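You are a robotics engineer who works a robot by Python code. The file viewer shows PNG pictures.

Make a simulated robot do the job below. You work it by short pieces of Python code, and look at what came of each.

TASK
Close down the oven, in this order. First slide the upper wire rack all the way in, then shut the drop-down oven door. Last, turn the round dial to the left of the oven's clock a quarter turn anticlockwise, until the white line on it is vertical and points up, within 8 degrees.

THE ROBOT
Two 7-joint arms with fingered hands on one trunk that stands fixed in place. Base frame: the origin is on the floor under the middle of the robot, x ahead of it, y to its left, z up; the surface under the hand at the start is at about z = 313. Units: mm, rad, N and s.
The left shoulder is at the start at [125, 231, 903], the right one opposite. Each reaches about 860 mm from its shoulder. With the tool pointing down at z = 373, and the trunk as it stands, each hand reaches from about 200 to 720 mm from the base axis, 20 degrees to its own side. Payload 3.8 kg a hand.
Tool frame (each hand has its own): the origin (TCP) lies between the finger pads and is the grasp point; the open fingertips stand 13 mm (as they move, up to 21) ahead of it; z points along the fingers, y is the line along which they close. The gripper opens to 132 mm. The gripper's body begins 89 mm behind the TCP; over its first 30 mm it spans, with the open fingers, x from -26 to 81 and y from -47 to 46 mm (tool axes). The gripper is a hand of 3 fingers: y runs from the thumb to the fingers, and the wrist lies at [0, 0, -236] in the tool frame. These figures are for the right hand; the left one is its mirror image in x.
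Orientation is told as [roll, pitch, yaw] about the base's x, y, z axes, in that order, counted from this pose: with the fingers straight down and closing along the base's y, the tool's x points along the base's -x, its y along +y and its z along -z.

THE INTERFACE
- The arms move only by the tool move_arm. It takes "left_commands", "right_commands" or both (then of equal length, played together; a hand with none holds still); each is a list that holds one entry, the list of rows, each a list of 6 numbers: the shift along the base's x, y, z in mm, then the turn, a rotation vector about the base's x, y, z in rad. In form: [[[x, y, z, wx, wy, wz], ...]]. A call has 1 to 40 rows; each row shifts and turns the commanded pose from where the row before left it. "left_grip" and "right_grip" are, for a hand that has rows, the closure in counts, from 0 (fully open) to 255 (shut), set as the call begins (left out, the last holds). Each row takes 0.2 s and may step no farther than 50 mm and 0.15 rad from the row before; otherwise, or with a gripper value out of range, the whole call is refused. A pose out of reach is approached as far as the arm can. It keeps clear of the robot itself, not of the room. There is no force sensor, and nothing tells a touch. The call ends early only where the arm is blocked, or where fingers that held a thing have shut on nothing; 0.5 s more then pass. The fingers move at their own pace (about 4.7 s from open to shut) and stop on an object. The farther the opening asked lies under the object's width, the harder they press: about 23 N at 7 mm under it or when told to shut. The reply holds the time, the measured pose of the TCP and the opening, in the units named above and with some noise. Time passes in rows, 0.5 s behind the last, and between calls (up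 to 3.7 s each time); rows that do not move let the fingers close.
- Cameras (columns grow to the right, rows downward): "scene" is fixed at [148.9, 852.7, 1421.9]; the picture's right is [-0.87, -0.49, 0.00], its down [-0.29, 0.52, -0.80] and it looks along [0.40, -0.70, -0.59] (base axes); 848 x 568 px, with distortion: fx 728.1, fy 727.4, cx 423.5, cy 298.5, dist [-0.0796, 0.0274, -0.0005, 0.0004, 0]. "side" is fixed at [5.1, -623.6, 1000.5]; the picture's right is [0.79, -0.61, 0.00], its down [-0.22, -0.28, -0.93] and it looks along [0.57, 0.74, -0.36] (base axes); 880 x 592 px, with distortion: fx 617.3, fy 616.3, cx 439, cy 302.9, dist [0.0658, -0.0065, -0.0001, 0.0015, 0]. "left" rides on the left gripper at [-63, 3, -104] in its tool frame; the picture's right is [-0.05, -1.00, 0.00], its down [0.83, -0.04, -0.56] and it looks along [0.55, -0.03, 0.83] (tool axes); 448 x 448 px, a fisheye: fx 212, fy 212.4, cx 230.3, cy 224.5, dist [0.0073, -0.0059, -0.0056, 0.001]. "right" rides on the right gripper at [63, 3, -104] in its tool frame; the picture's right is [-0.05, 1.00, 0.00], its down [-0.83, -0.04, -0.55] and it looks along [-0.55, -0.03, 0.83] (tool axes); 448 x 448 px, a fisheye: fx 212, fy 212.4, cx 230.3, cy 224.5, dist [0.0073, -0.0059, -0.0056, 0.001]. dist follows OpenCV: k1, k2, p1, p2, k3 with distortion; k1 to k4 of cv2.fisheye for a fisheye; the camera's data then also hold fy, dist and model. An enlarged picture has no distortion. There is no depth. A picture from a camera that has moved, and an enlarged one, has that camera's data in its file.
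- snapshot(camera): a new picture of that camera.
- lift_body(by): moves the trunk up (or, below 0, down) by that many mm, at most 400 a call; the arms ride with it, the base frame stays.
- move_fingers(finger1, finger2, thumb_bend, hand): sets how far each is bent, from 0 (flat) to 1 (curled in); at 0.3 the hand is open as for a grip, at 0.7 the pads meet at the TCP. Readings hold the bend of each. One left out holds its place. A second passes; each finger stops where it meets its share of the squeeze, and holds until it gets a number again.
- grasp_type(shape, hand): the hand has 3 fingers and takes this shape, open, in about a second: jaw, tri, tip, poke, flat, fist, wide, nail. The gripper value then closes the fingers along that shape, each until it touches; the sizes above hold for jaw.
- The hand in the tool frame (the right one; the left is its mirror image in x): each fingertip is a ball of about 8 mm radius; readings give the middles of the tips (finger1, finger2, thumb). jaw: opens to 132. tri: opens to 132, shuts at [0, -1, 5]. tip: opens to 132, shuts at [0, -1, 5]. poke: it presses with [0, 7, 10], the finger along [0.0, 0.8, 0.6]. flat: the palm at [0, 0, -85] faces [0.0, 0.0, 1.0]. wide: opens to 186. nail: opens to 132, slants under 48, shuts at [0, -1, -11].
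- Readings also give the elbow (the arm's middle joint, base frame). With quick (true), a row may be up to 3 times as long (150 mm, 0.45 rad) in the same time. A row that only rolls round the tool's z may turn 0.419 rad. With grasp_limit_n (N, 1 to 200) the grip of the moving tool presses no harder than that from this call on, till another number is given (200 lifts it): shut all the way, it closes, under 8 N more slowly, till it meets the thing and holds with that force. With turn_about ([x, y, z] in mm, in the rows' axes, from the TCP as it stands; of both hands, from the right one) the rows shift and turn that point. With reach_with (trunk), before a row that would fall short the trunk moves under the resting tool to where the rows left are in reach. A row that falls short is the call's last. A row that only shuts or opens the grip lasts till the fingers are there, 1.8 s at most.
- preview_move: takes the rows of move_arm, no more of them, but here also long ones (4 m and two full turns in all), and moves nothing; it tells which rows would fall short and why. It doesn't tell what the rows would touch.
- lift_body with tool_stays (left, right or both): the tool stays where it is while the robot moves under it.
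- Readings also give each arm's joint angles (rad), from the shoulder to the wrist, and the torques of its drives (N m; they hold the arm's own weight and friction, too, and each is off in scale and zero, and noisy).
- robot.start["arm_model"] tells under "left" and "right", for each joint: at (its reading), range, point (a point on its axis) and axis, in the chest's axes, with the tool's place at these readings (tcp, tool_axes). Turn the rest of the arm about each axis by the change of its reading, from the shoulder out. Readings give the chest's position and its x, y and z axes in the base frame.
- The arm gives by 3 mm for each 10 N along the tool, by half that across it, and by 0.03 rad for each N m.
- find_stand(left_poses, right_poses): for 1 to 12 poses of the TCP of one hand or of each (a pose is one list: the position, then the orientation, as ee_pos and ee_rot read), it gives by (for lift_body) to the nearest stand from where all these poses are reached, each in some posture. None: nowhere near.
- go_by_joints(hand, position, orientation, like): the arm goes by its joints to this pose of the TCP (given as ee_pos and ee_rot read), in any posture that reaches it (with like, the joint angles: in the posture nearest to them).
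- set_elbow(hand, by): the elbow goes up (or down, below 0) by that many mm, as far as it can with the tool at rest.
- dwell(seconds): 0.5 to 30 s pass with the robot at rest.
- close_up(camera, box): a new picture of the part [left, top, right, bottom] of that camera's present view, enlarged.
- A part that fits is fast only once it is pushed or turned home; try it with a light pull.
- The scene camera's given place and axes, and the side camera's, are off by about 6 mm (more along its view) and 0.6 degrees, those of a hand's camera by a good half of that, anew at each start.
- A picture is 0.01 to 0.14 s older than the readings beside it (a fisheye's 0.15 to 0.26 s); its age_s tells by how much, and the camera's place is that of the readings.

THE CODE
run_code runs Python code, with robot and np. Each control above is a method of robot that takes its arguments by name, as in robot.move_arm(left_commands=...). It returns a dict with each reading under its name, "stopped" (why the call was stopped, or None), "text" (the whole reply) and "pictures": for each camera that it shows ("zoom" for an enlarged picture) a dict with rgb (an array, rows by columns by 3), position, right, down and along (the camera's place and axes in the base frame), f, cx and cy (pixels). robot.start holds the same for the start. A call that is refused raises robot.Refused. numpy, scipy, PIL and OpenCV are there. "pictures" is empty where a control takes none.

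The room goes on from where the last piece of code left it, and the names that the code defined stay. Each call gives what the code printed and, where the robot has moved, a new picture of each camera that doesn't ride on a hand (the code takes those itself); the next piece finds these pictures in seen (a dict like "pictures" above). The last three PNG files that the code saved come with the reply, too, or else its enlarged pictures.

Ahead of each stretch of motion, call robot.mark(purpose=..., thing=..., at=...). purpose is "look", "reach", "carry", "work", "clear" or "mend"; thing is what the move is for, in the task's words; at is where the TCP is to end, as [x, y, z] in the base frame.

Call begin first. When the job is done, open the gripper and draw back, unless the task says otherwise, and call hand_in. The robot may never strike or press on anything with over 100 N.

Request:
begin()

```text
The code runs in /workdir/runs/start0.
clock: 0.0
left_ee_pos: [416.7, 140.5, 965.7]
left_ee_rot: [0.0, -0.001, 0.001]
left_grip_width: 132.1
left_shape: jaw
left_bend: [0.3, 0.3, 0.3]
left_fingertips: [[-11.4, 73.6, 5.5], [12.8, 74.1, 5.0], [0.2, -75.3, 4.1]]
left_joint angles: [2.716, 1.197, -1.119, 1.815, -0.908, 2.011, -0.147]
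left_joint torques: [12.03, 0.7, 4.71, -2.38, -0.18, -0.08, -0.05]
left_elbow: [351.9, 394.4, 1061.1]
right_ee_pos: [573.5, -188.7, 952.8]
right_ee_rot: [0.001, -0.001, 0.0]
right_grip_width: 131.9
right_shape: jaw
right_bend: [0.3, 0.3, 0.3]
right_fingertips: [[11.9, 74.6, 5.9], [-12.3, 74.3, 5.1], [0.2, -75.0, 4.1]]
right_joint angles: [2.686, 1.105, -1.351, 1.276, -1.204, 2.011, 2.417]
right_joint torques: [14.43, 0.94, 5.35, -1.61, 0.07, -0.03, 0.02]
right_elbow: [376.2, -371.4, 1050.2]
trunk travel left (down, up): [-185.0, 296.0]
chest position: [78.8, 0.5, 891.7]
chest axes: [[0.7762, -0.0002, -0.6305], [0.0002, 1.0, 0.0], [0.6305, -0.0001, 0.7762]]
at 0 s; pictures: scene, side
```

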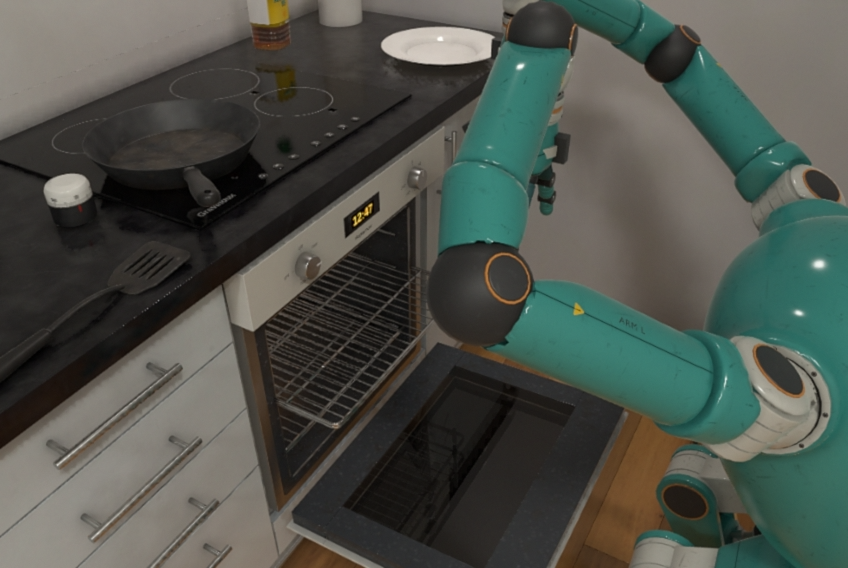

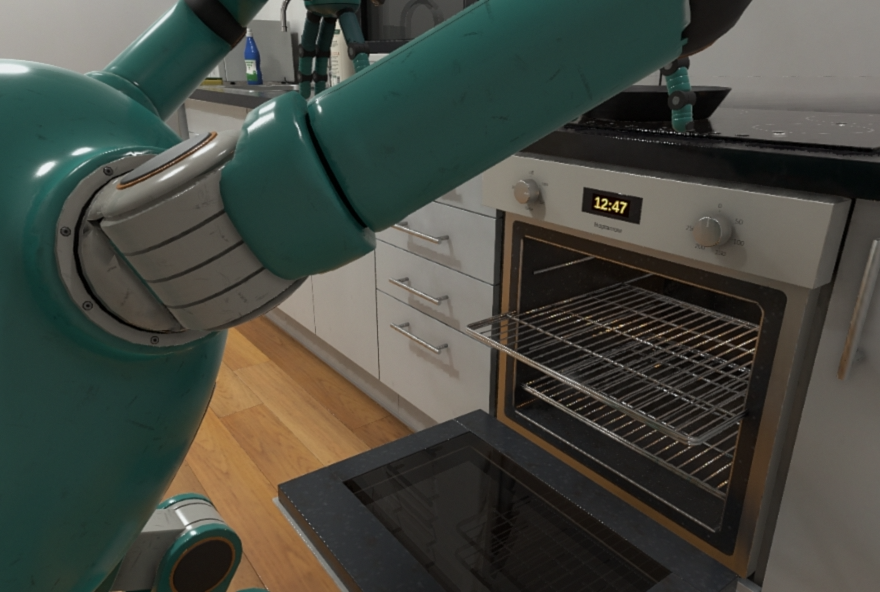

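```python
import pprint
s=robot.start
print(s.keys())
pprint.pprint(s['arm_model'])
from PIL import Image
import cv2
for c in ['left','right']:
    r=robot.snapshot(camera=c)
    print(r['text'])
    p=r['pictures'][c]
    print({k:v for k,v in p.items() if k!='rgb'})
    Image.fromarray(p['rgb']).resize((896,896),Image.LANCZOS).save(f'{c}0.png')
    globals()[c+'0']=p
for c in ['scene','side']:
    p=s['pictures'][c]
    print({k:v for k,v in p.items() if k!='rgb'})
```

```text
dict_keys(['stopped', 'text', 'clock', 'left_ee_pos', 'left_ee_rot', 'left_grip_width', 'left_shape', 'left_bend', 'left_fingertips', 'left_joint angles', 'left_joint torques', 'left_elbow', 'right_ee_pos', 'right_ee_rot', 'right_grip_width', 'right_shape', 'right_bend', 'right_fingertips', 'right_joint angles', 'right_joint torques', 'right_elbow', 'trunk travel left (down, up)', 'chest position', 'chest axes', 'pictures', 'arm_model'])
{'left': {'at': [2.71538,
                 1.19799,
                 -1.11928,
                 1.81497,
                 -0.90792,
                 2.00992,
                 -0.14696],
          'axis': [[0.0, -0.9553, -0.2955],
                   [-0.9106, -0.1222, 0.3949],
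                   [-0.2576, -0.5795, -0.7732],
                   [0.9604, -0.2416, -0.1389],
                   [0.1655, 0.8954, -0.4134],
                   [0.7678, 0.1461, 0.6239],
                   [-0.6306, 0.0, 0.7761]],
          'point': [[20.0, 173.9, 0.0],
                    [28.4, 231.4, 37.2],
                    [53.4, 287.4, 112.0],
                    [108.3, 395.2, 304.8],
                    [99.2, 321.0, 370.8],
                    [65.7, 139.8, 454.5],
                    [100.4, 139.8, 411.8]],
          'range': [[-1.15192, 2.96706],
                    [-0.40143, 2.56563],
                    [-2.56563, 2.56563],
                    [0.03491, 2.51327],
                    [-2.86234, 2.86234],
                    [-2.00713, 2.00713],
                    [-3.00197, 3.00197]],
          'slides': [False, False, False, False, False, False, False],
          'tcp': [214.8, 139.8, 271.0],
          'tool_axes': [[-0.7761, 0.0002, -0.6306],
                        [0.0002, 1.0, 0.0001],
                        [0.6306, 0.0, -0.7761]]},
 'right': {'at': [2.68589,
                  1.10549,
                  -1.35088,
                  1.27618,
                  -1.20428,
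                  2.00992,
                  2.41641],
           'axis': [[0.0, -0.9553, 0.2955],
                    [0.898, -0.13, -0.4204],
                    [0.3049, -0.5051, 0.8074],
                    [-0.9456, -0.0593, 0.3199],
                    [0.1974, 0.6773, 0.7087],
                    [-0.5804, 0.6634, -0.4723],
                    [0.6312, -0.0001, -0.7757]],
           'point': [[20.0, -173.9, 0.0],
                     [29.0, -231.5, 37.0],
                     [58.5, -280.3, 115.1],
                     [130.6, -368.9, 312.0],
                     [157.1, -326.0, 398.1],
                     [197.0, -189.0, 541.5],
                     [231.7, -189.0, 498.8]],
           'range': [[-1.15192, 2.96706],
                     [-0.40143, 2.56563],
                     [-2.56563, 2.56563],
                     [0.03491, 2.51327],
                     [-2.86234, 2.86234],
                     [-2.00713, 2.00713],
                     [-3.00197, 3.00197]],
           'slides': [False, False, False, False, False, False, False],
           'tcp': [346.2, -189.0, 358.2],
           'tool_axes': [[-0.7757, 0.0002, -0.6312],
                         [0.0002, 1.0, 0.0001],
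                         [0.6312, -0.0001, -0.7757]]}}
taken
{'position': array([ 478.3,  142.9, 1071.2]), 'right': array([ 0.0509, -0.9987,  0.0011]), 'down': array([-0.8311, -0.0418,  0.5545]), 'along': array([-0.5538, -0.029 , -0.8321]), 'f': 212.0, 'cx': 230.3, 'cy': 224.5, 'fy': 212.4, 'dist': array([ 0.0073, -0.0059, -0.0056,  0.001 ]), 'model': 'fisheye', 'age_s': 0.243}
taken
{'position': array([ 510.3, -185.1, 1054.7]), 'right': array([5.150e-02, 9.986e-01, 9.000e-04]), 'down': array([ 0.8307, -0.0434,  0.5549]), 'along': array([ 0.5543, -0.0278, -0.8318]), 'f': 212.0, 'cx': 230.3, 'cy': 224.5, 'fy': 212.4, 'dist': array([ 0.0073, -0.0059, -0.0056,  0.001 ]), 'model': 'fisheye', 'age_s': 0.181}
{'position': array([ 148.9,  852.7, 1421.9]), 'right': array([-0.8709, -0.4915,  0.    ]), 'down': array([-0.2917,  0.5168, -0.8049]), 'along': array([ 0.3956, -0.7009, -0.5935]), 'f': 728.1, 'cx': 423.5, 'cy': 298.5, 'fy': 727.4, 'dist': array([-0.0796,  0.0274, -0.0005,  0.0004,  0.    ]), 'model': 'radial', 'age_s': 0.034}
{'position': array([   5.1, -623.6, 1000.5]), 'right': array([ 0.7942, -0.6077,  0.    ]), 'down': array([-0.2165, -0.283 , -0.9344]), 'along': array([ 0.5678,  0.742 , -0.3563]), 'f': 617.3, 'cx': 439.0, 'cy': 302.9, 'fy': 616.3, 'dist': array([ 0.0658, -0.0065, -0.0001,  0.0015,  0.    ]), 'model': 'radial', 'age_s': 0.045}
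at 0 s; pictures: left0.png, right0.png
```

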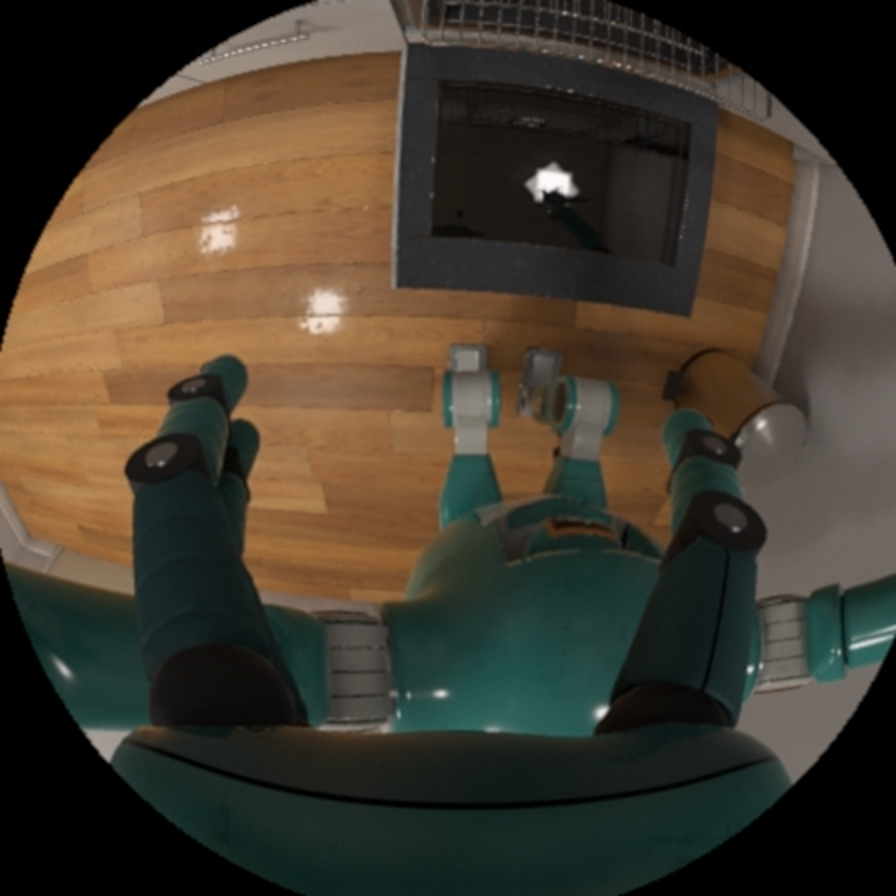

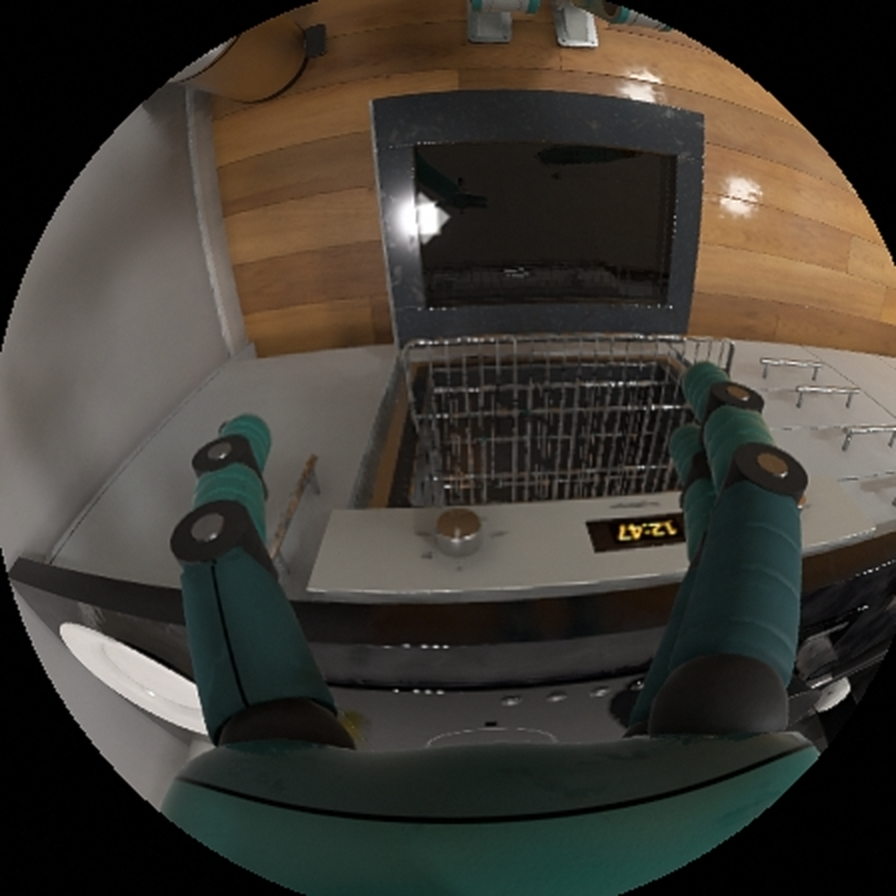

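```python
Z={}
def zoom(name,cam,box):
    r=robot.close_up(camera=cam,box=box)
    p=r['pictures']['zoom']
    Z[name]=p
    print(name,p['rgb'].shape,{k:v for k,v in p.items() if k!='rgb'})
    Image.fromarray(p['rgb']).save(name+'.png')
    return p
zoom('sc_dial','scene',[268,235,368,305])
zoom('si_dial','side',[485,160,575,225])
zoom('si_rack','side',[450,240,790,520])
```

```text
sc_dial (572, 848, 3) {'position': array([ 148.9,  852.7, 1421.9]), 'right': array([-0.8709, -0.4915,  0.    ]), 'down': array([-0.2917,  0.5168, -0.8049]), 'along': array([ 0.3956, -0.7009, -0.5935]), 'f': 5915.6, 'cx': 1284.0, 'cy': 518.6, 'age_s': 0.034}
si_dial (587, 880, 3) {'position': array([   5.1, -623.6, 1000.5]), 'right': array([ 0.7942, -0.6077,  0.    ]), 'down': array([-0.2165, -0.283 , -0.9344]), 'along': array([ 0.5678,  0.742 , -0.3563]), 'f': 5579.7, 'cx': -378.2, 'cy': 1288.1, 'age_s': 0.045}
si_rack (587, 880, 3) {'position': array([   5.1, -623.6, 1000.5]), 'right': array([ 0.7942, -0.6077,  0.    ]), 'down': array([-0.2165, -0.283 , -0.9344]), 'along': array([ 0.5678,  0.742 , -0.3563]), 'f': 1299.5, 'cx': 67.3, 'cy': 132.5, 'age_s': 0.045}
at 0 s; pictures: sc_dial.png, si_dial.png, si_rack.png
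```

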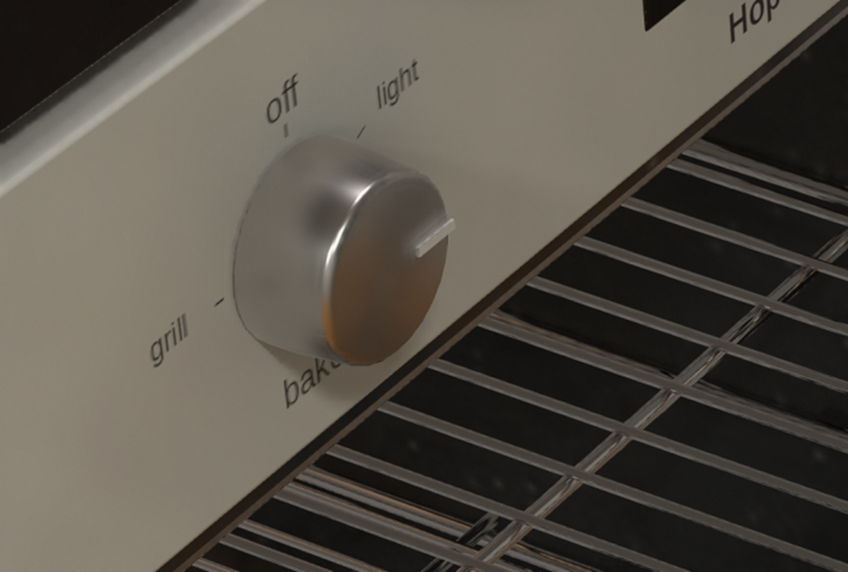

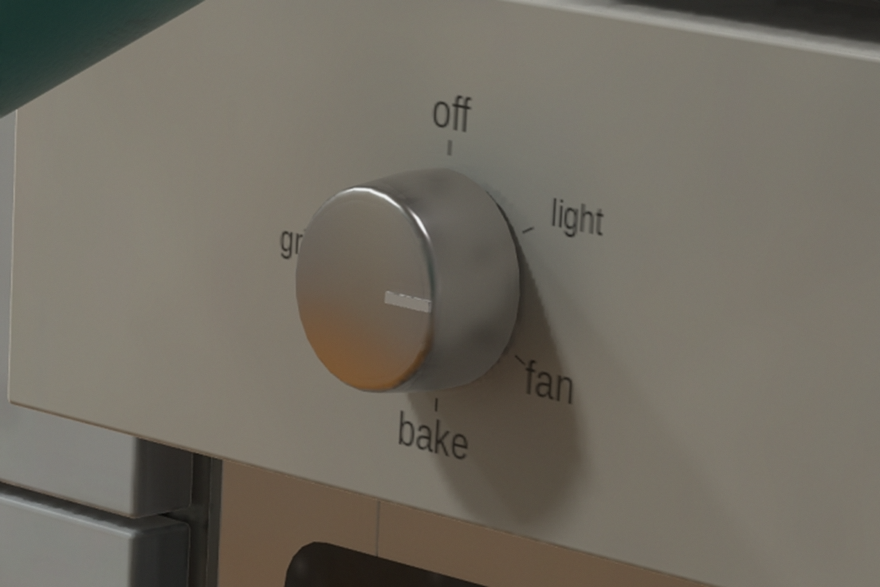

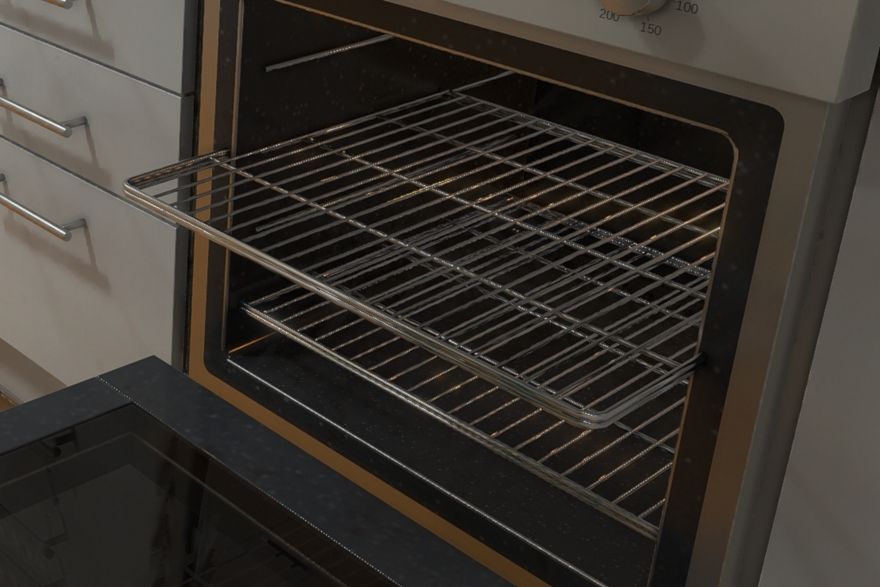

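```python
zoom('sc_rack','scene',[230,250,480,470])
zoom('sc_door','scene',[260,330,660,568])
zoom('si_door','side',[250,390,560,592])
```

```text
sc_rack (572, 848, 3) {'position': array([ 148.9,  852.7, 1421.9]), 'right': array([-0.8709, -0.4915,  0.    ]), 'down': array([-0.2917,  0.5168, -0.8049]), 'along': array([ 0.3956, -0.7009, -0.5935]), 'f': 1873.0, 'cx': 602.3, 'cy': 125.3, 'age_s': 0.034}
sc_door (572, 848, 3) {'position': array([ 148.9,  852.7, 1421.9]), 'right': array([-0.8709, -0.4915,  0.    ]), 'down': array([-0.2917,  0.5168, -0.8049]), 'along': array([ 0.3956, -0.7009, -0.5935]), 'f': 1517.4, 'cx': 345.8, 'cy': -33.6, 'age_s': 0.034}
si_door (587, 880, 3) {'position': array([   5.1, -623.6, 1000.5]), 'right': array([ 0.7942, -0.6077,  0.    ]), 'down': array([-0.2165, -0.283 , -0.9344]), 'along': array([ 0.5678,  0.742 , -0.3563]), 'f': 1761.9, 'cx': 536.1, 'cy': -238.2, 'age_s': 0.045}
at 0 s; pictures: sc_rack.png, sc_door.png, si_door.png
```

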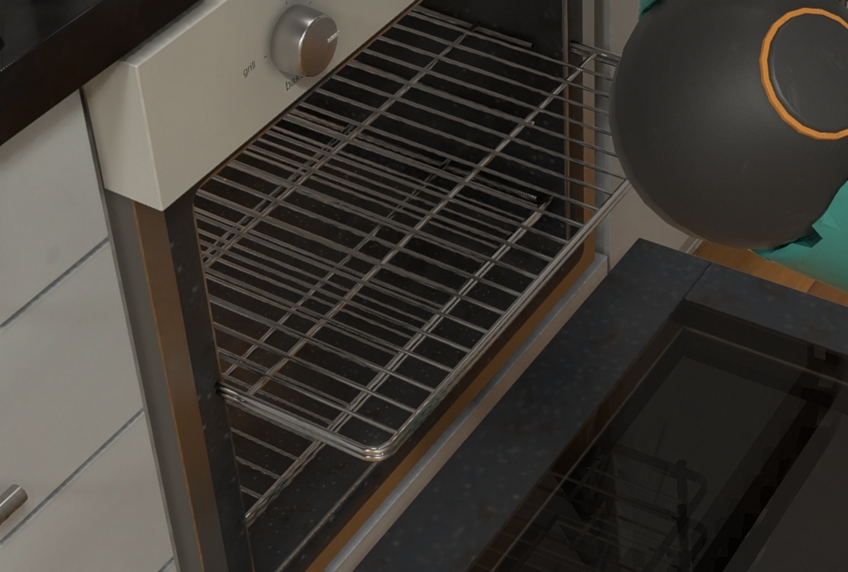

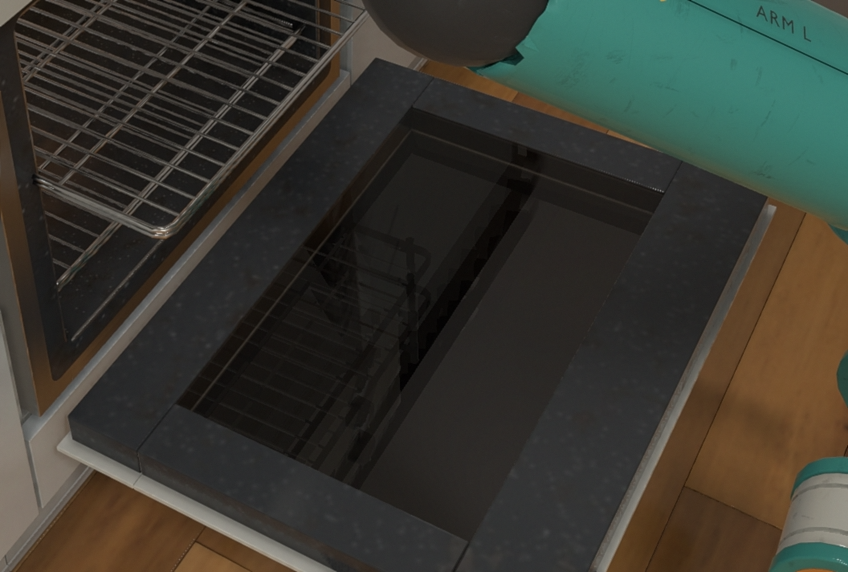

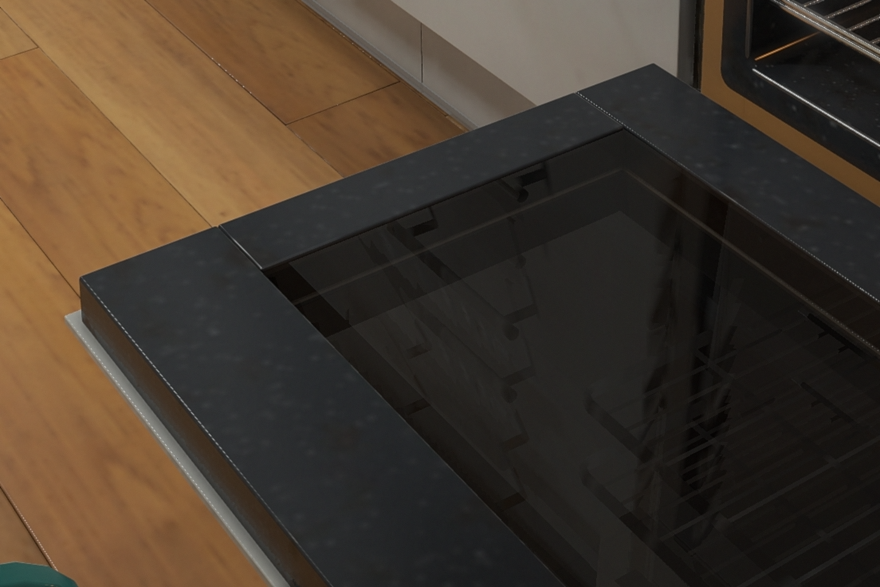

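```python
np.set_printoptions(precision=1,suppress=True)
from scipy.spatial.transform import Rotation as Rot
def Kof(p): return np.array([[p['f'],0,p['cx']],[0,p.get('fy',p['f']),p['cy']],[0,0,1.]])
def ray(p,uv):
    K=Kof(p); pt=np.array([[uv]],float)
    m=p.get('model')
    if m=='fisheye':
        x=(uv[0]-K[0,2])/K[0,0]; y=(uv[1]-K[1,2])/K[1,1]
        td=np.hypot(x,y); k=p['dist']; t=td
        for _ in range(30):
            t=td/(1+k[0]*t**2+k[1]*t**4+k[2]*t**6+k[3]*t**8)
        v=np.array([np.sin(t)*x/td,np.sin(t)*y/td,np.cos(t)])
    elif m=='radial':
        q=cv2.undistortPoints(pt,K,np.array(p['dist']))[0,0]; v=np.array([q[0],q[1],1])
    else:
        v=np.array([(uv[0]-K[0,2])/K[0,0],(uv[1]-K[1,2])/K[1,1],1])
    d=v[0]*np.array(p['right'])+v[1]*np.array(p['down'])+v[2]*np.array(p['along'])
    return np.array(p['position'],float),d/np.linalg.norm(d)
def proj(p,X):
    X=np.atleast_2d(np.array(X,float))-p['position']
    c=np.stack([X@p['right'],X@p['down'],X@p['along']],1)
    K=Kof(p); m=p.get('model')
    if m=='fisheye':
        r=np.hypot(c[:,0],c[:,1]); t=np.arctan2(r,c[:,2]); k=p['dist']
        td=t*(1+k[0]*t**2+k[1]*t**4+k[2]*t**6+k[3]*t**8)
        return np.stack([K[0,0]*td*c[:,0]/r+K[0,2],K[1,1]*td*c[:,1]/r+K[1,2]],1)
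    d=np.array(p['dist']) if m=='radial' else np.zeros(5)
    return cv2.projectPoints(c,np.zeros(3),np.zeros(3),K,d)[0][:,0]
def tri(*obs):
    A=np.zeros((3,3));b=np.zeros(3);R=[ray(p,uv) for p,uv in obs]
    for o,d in R:
        M=np.eye(3)-np.outer(d,d);A+=M;b+=M@o
    X=np.linalg.solve(A,b)
    return X,np.array([np.linalg.norm(np.cross(X-o,d)) for o,d in R])
def onplane(p,uv,ax,val):
    o,d=ray(p,uv); return o+d*(val-o[ax])/d[ax]
sc=s['pictures']['scene'];si=s['pictures']['side']
def h(u,v): return ((u+.5)/2-.5,(v+.5)/2-.5)
print('dial line inner',tri((Z['sc_dial'],(418,252)),(Z['si_dial'],(385,297))))
print('dial line outer',tri((Z['sc_dial'],(454,224)),(Z['si_dial'],(429,305))))
print('off tick',tri((Z['sc_dial'],(286,130)),(Z['si_dial'],(450,148))))
print('light tick',tri((Z['sc_dial'],(361,132)),(Z['si_dial'],(528,230))))
print('door hinge left top corner',tri((Z['sc_door'],(69,416)),(Z['si_door'],(654,64))))
print('door seam left hinge outer',tri((Z['sc_door'],(139,449)),(Z['si_door'],(577,92))))
print('door seam left hinge inner',tri((Z['sc_door'],(176,405)),(Z['si_door'],(625,127)),(left0,h(440,81)),(right0,h(668,305))))
print('door seam left free inner',tri((Z['sc_door'],(468,541)),(Z['si_door'],(263,268)),(left0,h(431,237)),(right0,h(677,155))))
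print('door free left',tri((Z['si_door'],(81,277)),(left0,h(397,287)),(right0,h(704,114))))
print('door free right',tri((Z['sc_door'],(768,197)),(left0,h(692,316)),(right0,h(373,100))))
print('door hinge right',onplane(Z['sc_door'],(376,59),2,313))
print('rack left corner',tri((Z['sc_rack'],(375,455)),(Z['si_rack'],(126,187)),(right0,h(733,342))))
print('rack right corner',tri((Z['si_rack'],(592,420)),(right0,h(405,346))))
for n,uv in [('hl',(654,64)),('fl',(81,277))]: print(n,onplane(Z['si_door'],uv,2,313))
for n,uv in [('hl',(69,416)),('hr',(376,59)),('fr',(768,197))]: print(n,onplane(Z['sc_door'],uv,2,313))
for n,uv in [('fl',(397,287)),('fr',(692,316)),('hl',(408,44)),('hr',(718,100))]: print(n,onplane(left0,h(*uv),2,313))
for n,uv in [('fl',(704,114)),('fr',(373,100))]: print(n,onplane(right0,h(*uv),2,313))
```

```text
dial line inner (array([752.2, 119.8, 798.8]), array([2.9, 2.9]))
dial line outer (array([752.2, 108.4, 798.9]), array([3.1, 3.1]))
off tick (array([774.8, 127. , 823.3]), array([3., 3.]))
light tick (array([774.7, 105.6, 810.9]), array([3., 3.]))
door hinge left top corner (array([775.3, 241.3, 314.9]), array([3.3, 3.3]))
door seam left hinge outer (array([700.4, 240.9, 318.5]), array([3.7, 3.7]))
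door seam left hinge inner (array([695.5, 188.8, 320.5]), array([2.1, 7.8, 3.4, 6.2]))
door seam left free inner (array([411.7, 189.1, 329.8]), array([1.6, 4.7, 0.9, 2.4]))
door free left (array([320.8, 245. , 333. ]), array([3. , 1.2, 2.8]))
door free right (array([ 318.3, -318.9,  319.7]), array([2.4, 4.3, 3. ]))
door hinge right [ 770.9 -319.2  313. ]
rack left corner (array([688.6, 193.7, 543.3]), array([1.8, 6.2, 5.2]))
rack right corner (array([ 691.8, -267.3,  539.4]), array([1.6, 1.6]))
hl [782.1 245.2 313. ]
fl [332.  267.8 313. ]
hl [772.7 242.1 313. ]
hr [ 770.9 -319.2  313. ]
fr [ 317.7 -323.3  313. ]
fl [316.8 249.  313. ]
fr [ 316.5 -328.2  313. ]
hl [770.1 244.7 313. ]
hr [ 768.7 -316.9  313. ]
fl [312.6 258.  313. ]
fr [ 318.2 -317.5  313. ]
at 0 s; pictures: none, as the robot has not moved
```

```python
zoom('l_door','left',[185,10,370,170])
zoom('r_door','right',[175,30,365,190])
zoom('r_rack','right',[180,140,380,300])
```

```text
l_door (448, 448, 3) {'position': array([ 478.3,  142.9, 1071.2]), 'right': array([ 0.1, -1. ,  0. ]), 'down': array([-0.8, -0. ,  0.6]), 'along': array([-0.6, -0. , -0.8]), 'f': 179.6, 'cx': 62.7, 'cy': 384.9, 'age_s': 0.243}
r_door (448, 448, 3) {'position': array([ 510.3, -185.1, 1054.7]), 'right': array([0.1, 1. , 0. ]), 'down': array([ 0.8, -0. ,  0.6]), 'along': array([ 0.6, -0. , -0.8]), 'f': 177.0, 'cx': 68.2, 'cy': 379.4, 'age_s': 0.181}
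r_rack (448, 448, 3) {'position': array([ 510.3, -185.1, 1054.7]), 'right': array([0.1, 1. , 0. ]), 'down': array([ 0.8, -0. ,  0.6]), 'along': array([ 0.6, -0. , -0.8]), 'f': 382.6, 'cx': 97.7, 'cy': 235.7, 'age_s': 0.181}
at 0 s; pictures: l_door.png, r_door.png, r_rack.png
```

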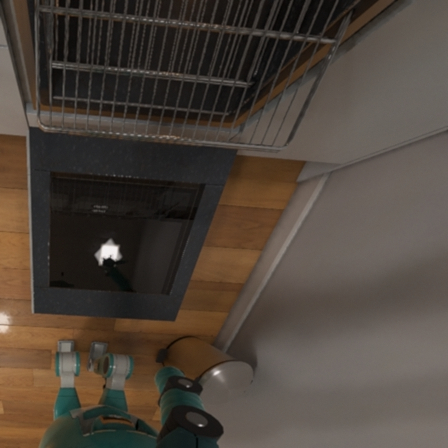

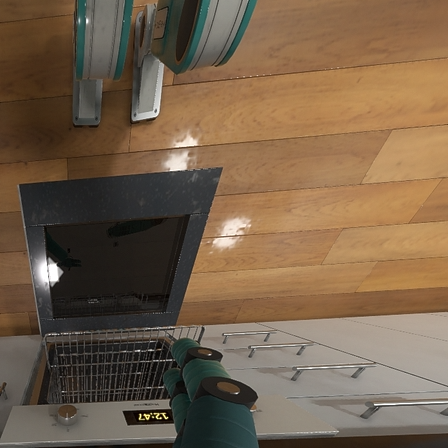

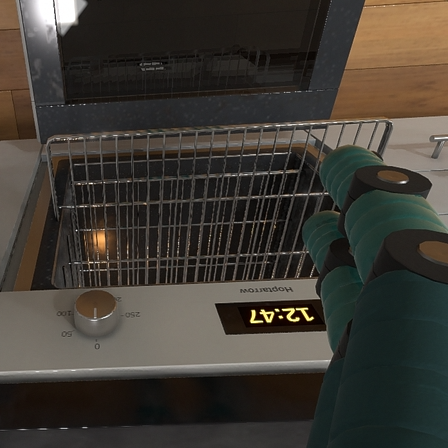

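```python
from PIL import ImageDraw
base={'scene':sc,'side':si,'left':left0,'right':right0}
T={}
def tiles(items,fname,half=14,ts=300,ncol=4,base=base):
    ims=[]
    for name,cam,X in items:
        uv=proj(base[cam],X)[0]; H,W=base[cam]['rgb'].shape[:2]
        hw=W/12; hh=H/12
        box=[max(0,uv[0]-hw),max(0,uv[1]-hh),min(W,uv[0]+hw),min(H,uv[1]+hh)]
        try: p=robot.close_up(camera=cam,box=[int(b) for b in box])['pictures']['zoom']
        except Exception as e: print(name,cam,e); continue
        c=proj(p,X)[0]; w=75
        x0=int(round(c[0]))-w; y0=int(round(c[1]))-w
        im=Image.fromarray(p['rgb']).crop((x0,y0,x0+2*w,y0+2*w)).resize((ts,ts),Image.BICUBIC)
        a=(np.array(im)/255.)**0.6*255; im=Image.fromarray(a.astype(np.uint8))
        i=len(ims)
        T[(name,cam)]=(p,x0,y0,ts/(2*w),(i%ncol)*ts,(i//ncol)*ts)
        d=ImageDraw.Draw(im); d.text((3,3),f'{name} {cam}',fill=(255,255,0)); d.rectangle((0,0,ts-1,ts-1),outline=(255,255,255))
        d.ellipse((ts/2-1,ts/2-1,ts/2+1,ts/2+1),fill=(255,0,0))
        ims.append(im)
    out=Image.new('RGB',(ts*ncol,ts*((len(ims)+ncol-1)//ncol)))
    for i,im in enumerate(ims): out.paste(im,((i%ncol)*ts,(i//ncol)*ts))
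    out.save(fname)
P0={}
P0['clkTR']=tri((sc,(379,191)),(si,(642,197)),(right0,h(595,553)))[0]
P0['clkBR']=tri((sc,(379,211)),(si,(639,223)),(right0,h(586,521)))[0]
P0['clkTL']=tri((sc,(344,217)),(si,(584,187)))[0]
P0['panTR']=tri((sc,(443,128)),(si,(832,203)),(right0,h(306,588)))[0]
P0['panBR']=tri((sc,(443,176)),(si,(813,288)),(right0,h(331,510)))[0]
P0['panBL']=tri((sc,(253,331)),(si,(483,205)))[0]
print(P0)
it=[(n,c,P0[n]) for n in ['clkTR','clkBR','panTR','panBR'] for c in ['scene','side','right']]+[(n,c,P0[n]) for n in ['clkTL','panBL'] for c in ['scene','side']]
tiles(it,'t1.png')
P0['dFL']=np.array([320,245,330.]);P0['dFR']=np.array([318,-319,320.]);P0['dHL']=np.array([774,242,314.]);P0['dHR']=np.array([771,-319,313.])
P0['wFL']=np.array([411.7,189,328]);P0['wHL']=np.array([695.5,188.8,320.5]);P0['wFR']=np.array([410,-265,320.]);P0['wHR']=np.array([695,-265,315.])
it=[('dFL',c,P0['dFL']) for c in ['side','left','right']]+[('dFR',c,P0['dFR']) for c in ['scene','left','right']]+[('dHL',c,P0['dHL']) for c in ['scene','side','left']]+[('dHR',c,P0['dHR']) for c in ['scene','left','right']]+[('wFL',c,P0['wFL']) for c in base]
tiles(it,'t2.png')
P0['rkL']=np.array([690,194,542.]);P0['rkR']=np.array([692,-267,540.])
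it=[('wHL',c,P0['wHL']) for c in base]+[('wFR',c,P0['wFR']) for c in ['scene','left','right']]+[('rkL',c,P0['rkL']) for c in base]+[('rkR',c,P0['rkR']) for c in ['side','left','right']]
tiles(it,'t3.png')
```

```text
{'clkTR': array([772.8, -91.2, 824. ]), 'clkBR': array([773.7, -90.2, 784.9]), 'clkTL': array([774.5,  10.7, 822.8]), 'panTR': array([ 776.3, -330.7,  850.6]), 'panBR': array([ 776.5, -331.6,  749.2]), 'panBL': array([777.6, 252. , 752.9])}
at 0 s; pictures: t1.png, t2.png, t3.png
```

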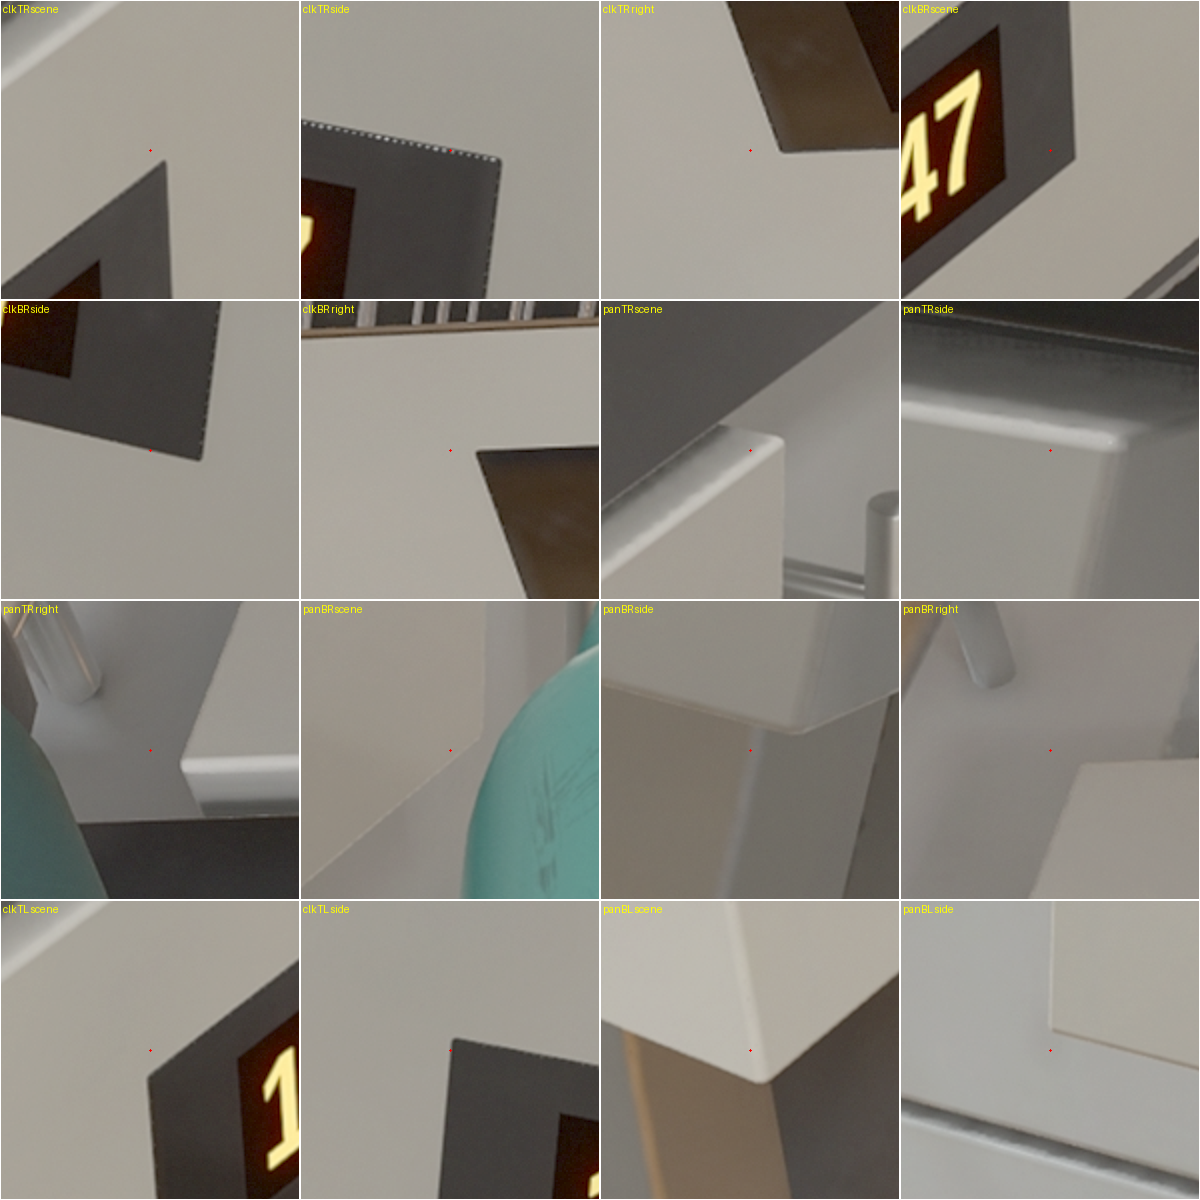

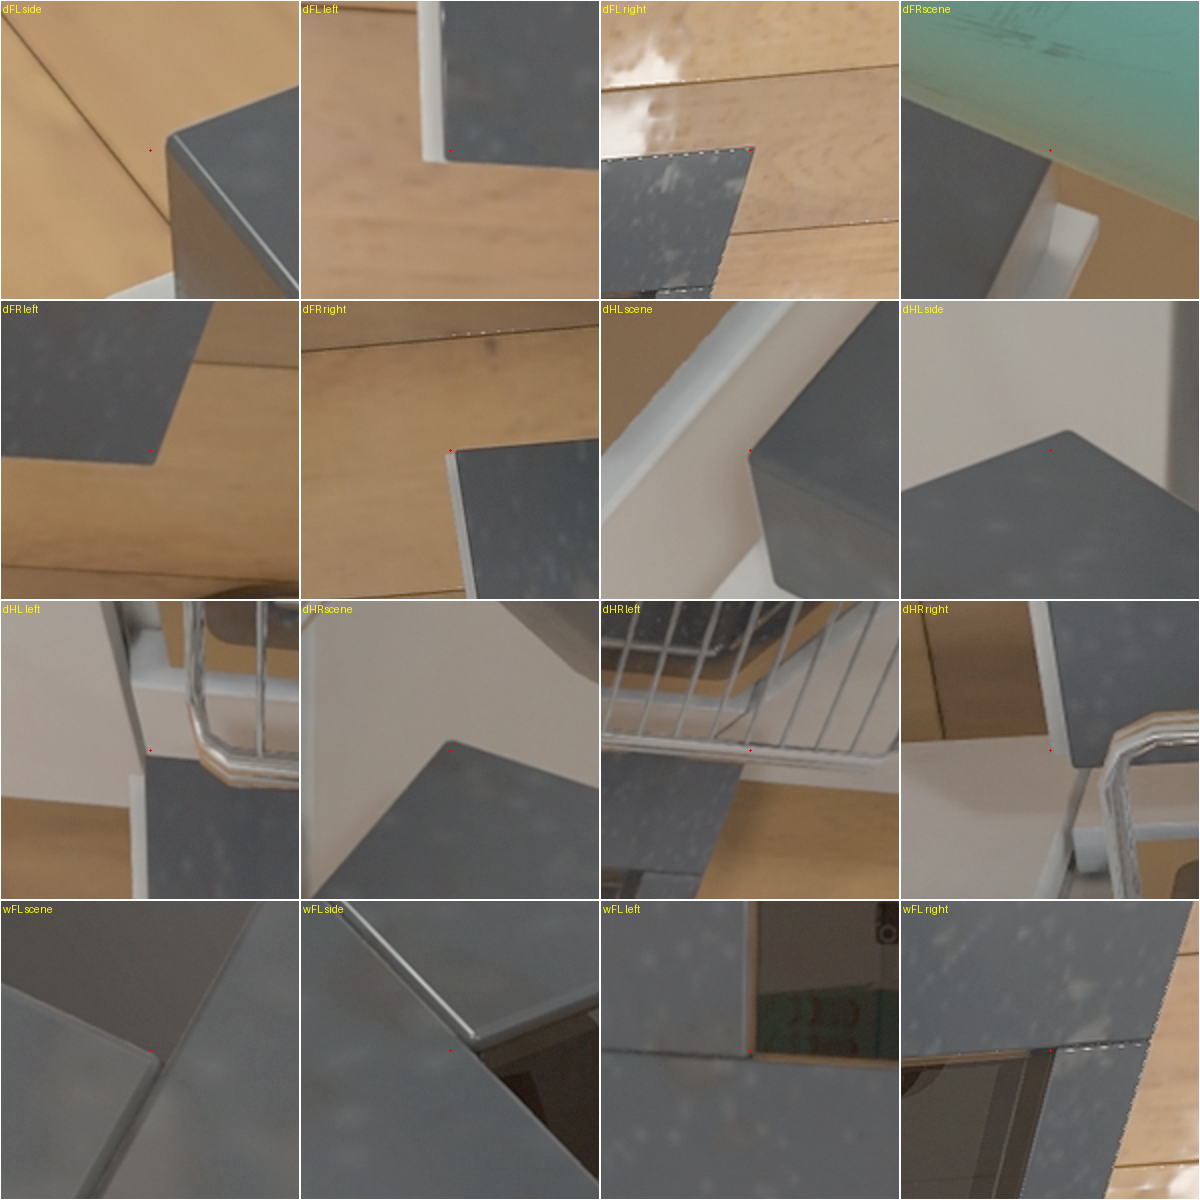

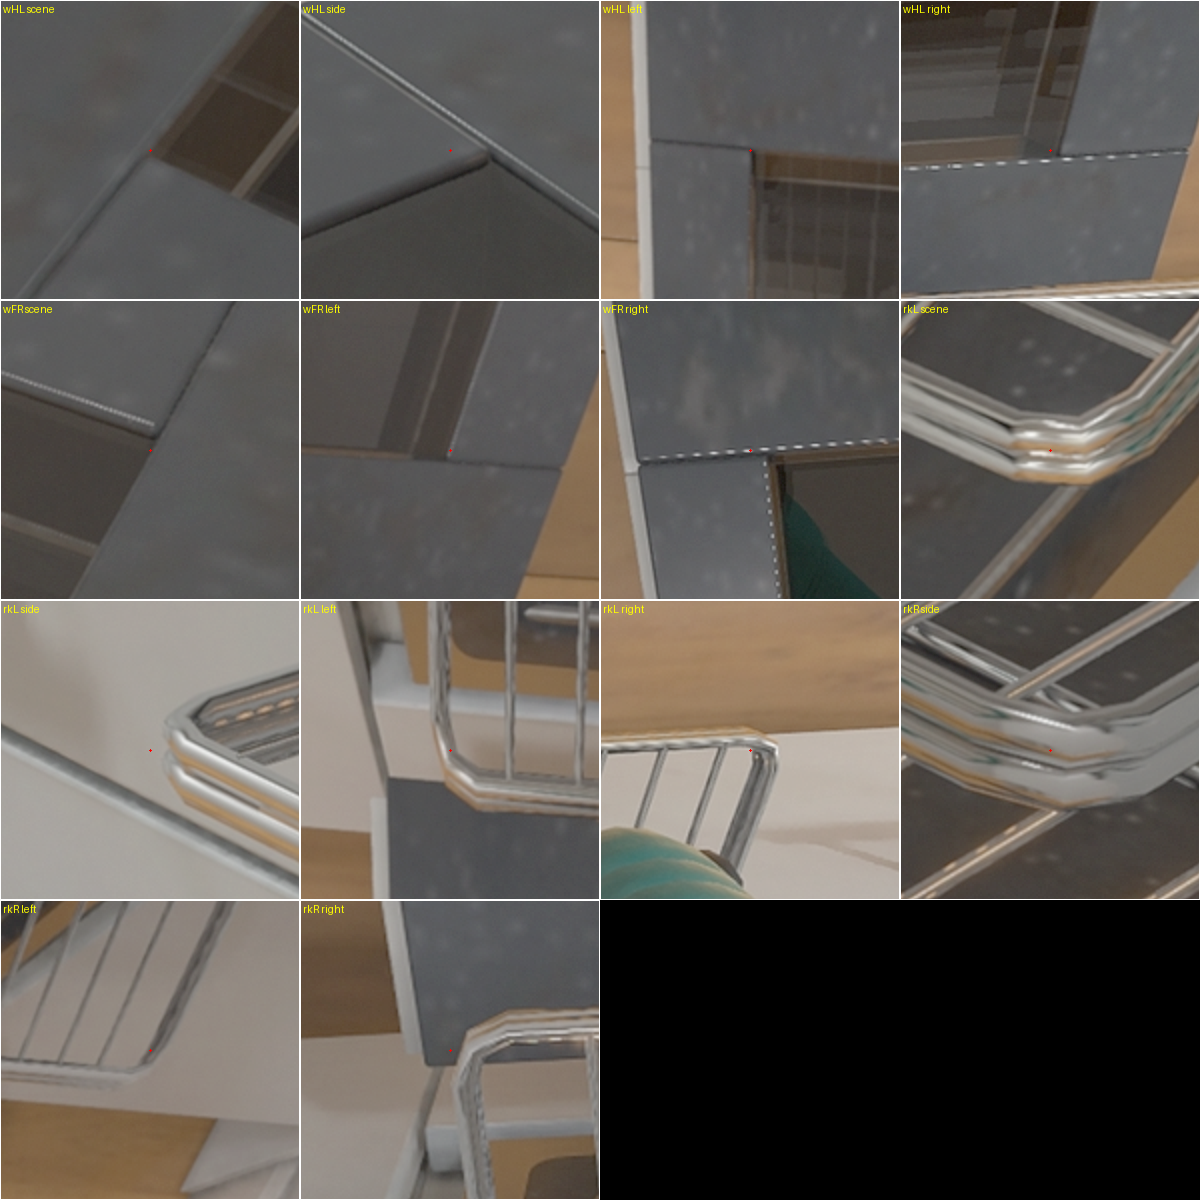

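```python
from scipy.optimize import least_squares
OBS=[]
def tp(name,cam,u,v):
    p,x0,y0,k,ox,oy=T[(name,cam)]
    return p,((u-ox+.5)/k-.5+x0,(v-oy+.5)/k-.5+y0)
def pick(name,cam,u,v):
    p,uv=tp(name,cam,u,v); OBS.append((name,cam,p,uv))
for a in [('clkTR','scene',165,159),('clkTR','side',501,159),('clkTR','right',780,153),('clkBR','scene',1075,159),('clkBR','side',201,461),('clkBR','right',476,451),
('panTR','scene',784,438),('panTR','side',1119,441),('panTR','right',180,765),('panBR','scene',481,737),('panBR','side',797,735),('panBR','right',1081,763),
('clkTL','scene',148,1077),('clkTL','side',453,1038),('panBL','scene',763,1084),('panBL','side',1050,1029),
('dFL','side',167,136),('dFL','left',445,161),('dFL','right',755,146),('dFR','scene',1052,159),('dFR','left',154,464),('dFR','right',455,451),
('dHL','scene',748,456),('dHL','side',1068,429),('dHL','left',145,755),('dHR','scene',450,738),('dHR','right',1072,768),
('wFL','scene',165,1061),('wFL','side',478,1047),('wFL','left',752,1056),('wFL','right',1055,1049),
('wHL','scene',149,154),('wHL','side',490,152),('wHL','left',752,150),('wHL','right',1061,156),
('wFR','scene',158,432),('wFR','left',448,460),('wFR','right',769,455)]: pick(*a)
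OBS+=[('off','scene',Z['sc_dial'],(286,130)),('off','side',Z['si_dial'],(450,148)),('light','scene',Z['sc_dial'],(361,132)),('light','side',Z['si_dial'],(528,230))]
cams=['scene','side','left','right']
def corr(p,c):
    R=np.stack([p['right'],p['down'],p['along']],1)
    R2=R@Rot.from_rotvec(c[3:]).as_matrix()
    q=dict(p); q['position']=p['position']+R@c[:3]; q['right'],q['down'],q['along']=R2.T
    return q
def BA(extra=None):
    global CC,PT
    names=sorted(set(o[0] for o in OBS))
    X0=np.array([tri(*[(o[2],o[3]) for o in OBS if o[0]==n])[0] if sum(o[0]==n for o in OBS)>1 else KNOWN[n] for n in names])
    def res(v):
        C=dict(zip(cams,v[:24].reshape(4,6))); P=dict(zip(names,v[24:].reshape(-1,3))); r=[]
        for n,c,p,uv in OBS:
            o,d=ray(corr(p,C[c]),uv); r+=list(np.cross(P[n]-o,d)/(0.6 if c in('scene','side') else 1.0))
        for c in cams:
            k=1 if c in('scene','side') else .55
            r+=list(C[c][:3]/(k*np.array([4,4,7])))+list(C[c][3:]/(k*0.007))
        for a,b,ax in [('clkTR','clkTL',2),('panBL','panBR',2),('dFL','dFR',2),('dHL','dHR',2),('panTR','panBR',0),('panTR','panBR',1)]:
            r.append((P[a][ax]-P[b][ax])/.7)
        r.append((P['panBL'][1]+P['panBR'][1]-P['dHL'][1]-P['dHR'][1])/2/.7)
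        for n,X in KNOWN.items():
            if n in P: r+=list((P[n]-X)/1.5)
        return np.array(r)
    f=least_squares(res,np.r_[np.zeros(24),X0.ravel()],x_scale=np.r_[np.tile([1,1,1,.001,.001,.001],4),np.ones(X0.size)])
    CC=dict(zip(cams,f.x[:24].reshape(4,6))); PT=dict(zip(names,f.x[24:].reshape(-1,3)))
    print('cost',f.cost,len(f.fun))
    for c in cams: print(c,CC[c][:3],np.degrees(CC[c][3:]).round(2).tolist())
    for n in names: print(n,PT[n])
KNOWN={}
BA()
def C(p,c): return corr(p,CC[c])
def ttri(name,*a):
    ob=[]
    for c,u,v in a:
        p,uv=tp(name,c,u,v); ob.append((C(p,c),uv))
    return tri(*ob)
print('rack L corner',ttri('rkL',('scene',1050,450),('side',180,745),('left',460,780),('right',763,745)))
print('rack R corner',ttri('rkR',('side',1080,757),('left',145,1072),('right',478,1040)))
print('dial line inner',tri((C(Z['sc_dial'],'scene'),(418,252)),(C(Z['si_dial'],'side'),(385,297))))
print('dial line outer',tri((C(Z['sc_dial'],'scene'),(454,224)),(C(Z['si_dial'],'side'),(429,305))))
```

```text
cost 21.533751862757363 157
scene [-2.4 -1.8 -1.2] [-0.04, -0.05, -0.33]
side [-0.  -1.7  1. ] [-0.11, -0.4, -0.5]
left [ 0.1 -0.8  1.4] [0.13, 0.06, -0.23]
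right [-0.4 -1.2 -2. ] [-0.04, -0.3, 0.15]
clkBR [773.2 -88.  785.3]
clkTL [772.9  20.9 824.4]
clkTR [773.4 -87.9 824.4]
dFL [317.9 248.2 326.9]
dFR [ 318.6 -315.5  326.2]
dHL [772.3 246.7 317.3]
dHR [ 773.5 -316.   317.7]
light [772.1 113.9 813.2]
off [772.  135.4 825.6]
panBL [772.2 260.6 755.2]
panBR [ 774.8 -328.4  754.7]
panTR [ 775.  -328.3  854.9]
wFL [410.7 188.9 327. ]
wFR [ 410.7 -258.1  332.8]
wHL [697.2 190.2 319.3]
rack L corner (array([688. , 194.8, 542.6]), array([3.7, 1.3, 3.7, 0.2]))
rack R corner (array([ 687.4, -264.4,  543.3]), array([2.4, 1.5, 1.4]))
dial line inner (array([749.6, 127.8, 801. ]), array([0.1, 0.1]))
dial line outer (array([749.6, 116.5, 801.1]), array([0.1, 0.1]))
at 0 s; pictures: none, as the robot has not moved
```

```python
scr=C(Z['sc_rack'],'scene'); sir=C(Z['si_rack'],'side'); scd=C(Z['sc_door'],'scene'); sid=C(Z['si_door'],'side')
print('lower rack left end',tri((scr,(249,520)),(sir,(246,307))))
print('lower rack right end',tri((scr,(548,200)),(C(Z['l_door'],'left'),(249,85))))
print('frame bottom left',tri((scd,(40,416)),(sir,(189,378))))
print('panel back left bottom',onplane(scr,(105,188),1,260.6))
print('frame left top',onplane(scr,(135,201),1,250))
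print('outer plate FL',onplane(sid,(65,316),1,258), onplane(sid,(65,316),1,260.6))
print('inner plate FL bottom',onplane(sid,(82,320),1,248))
print('outer plate HL',onplane(scd,(57,447),1,260.6),onplane(scd,(57,451),1,260.6), onplane(scd,(73,440),1,247))
print('outer plate FR',onplane(scd,(775,207),1,-328))
P0['lrL']=tri((scr,(249,520)),(sir,(246,307)))[0]
P0['lrR']=tri((scr,(548,200)),(C(Z['l_door'],'left'),(249,85)))[0]
it=[('lrL',c,P0['lrL']) for c in ['scene','side','left']]+[('lrR',c,P0['lrR']) for c in ['scene','left','right']]+[('oFL','side',[312,258,300]),('oHL','scene',[778,258,290])]
tiles(it,'t1.png')
zoom('sc_hinge','scene',[240,460,380,560])
```

```text
lower rack left end (array([828.1, 175.7, 384.5]), array([0.6, 0.6]))
lower rack right end (array([ 820.2, -234.5,  399.6]), array([0.6, 0.6]))
frame bottom left (array([815.2, 238. , 278.3]), array([0.2, 0.2]))
panel back left bottom [814.5 260.6 754.9]
frame left top [803.7 250.  742.3]
outer plate FL [310.3 258.  296.2] [311.2 260.6 294.1]
inner plate FL bottom [317.  248.  296.4]
outer plate HL [776.9 260.6 286.3] [777.8 260.6 279.9] [770.  247.  284.9]
outer plate FR [ 311.9 -328.   301.7]
sc_hinge (572, 848, 3) {'position': array([ 148.9,  852.7, 1421.9]), 'right': array([-0.9, -0.5,  0. ]), 'down': array([-0.3,  0.5, -0.8]), 'along': array([ 0.4, -0.7, -0.6]), 'f': 4023.4, 'cx': 1059.7, 'cy': -897.6, 'age_s': 0.034}
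at 0 s; pictures: t1.png, sc_hinge.png
```

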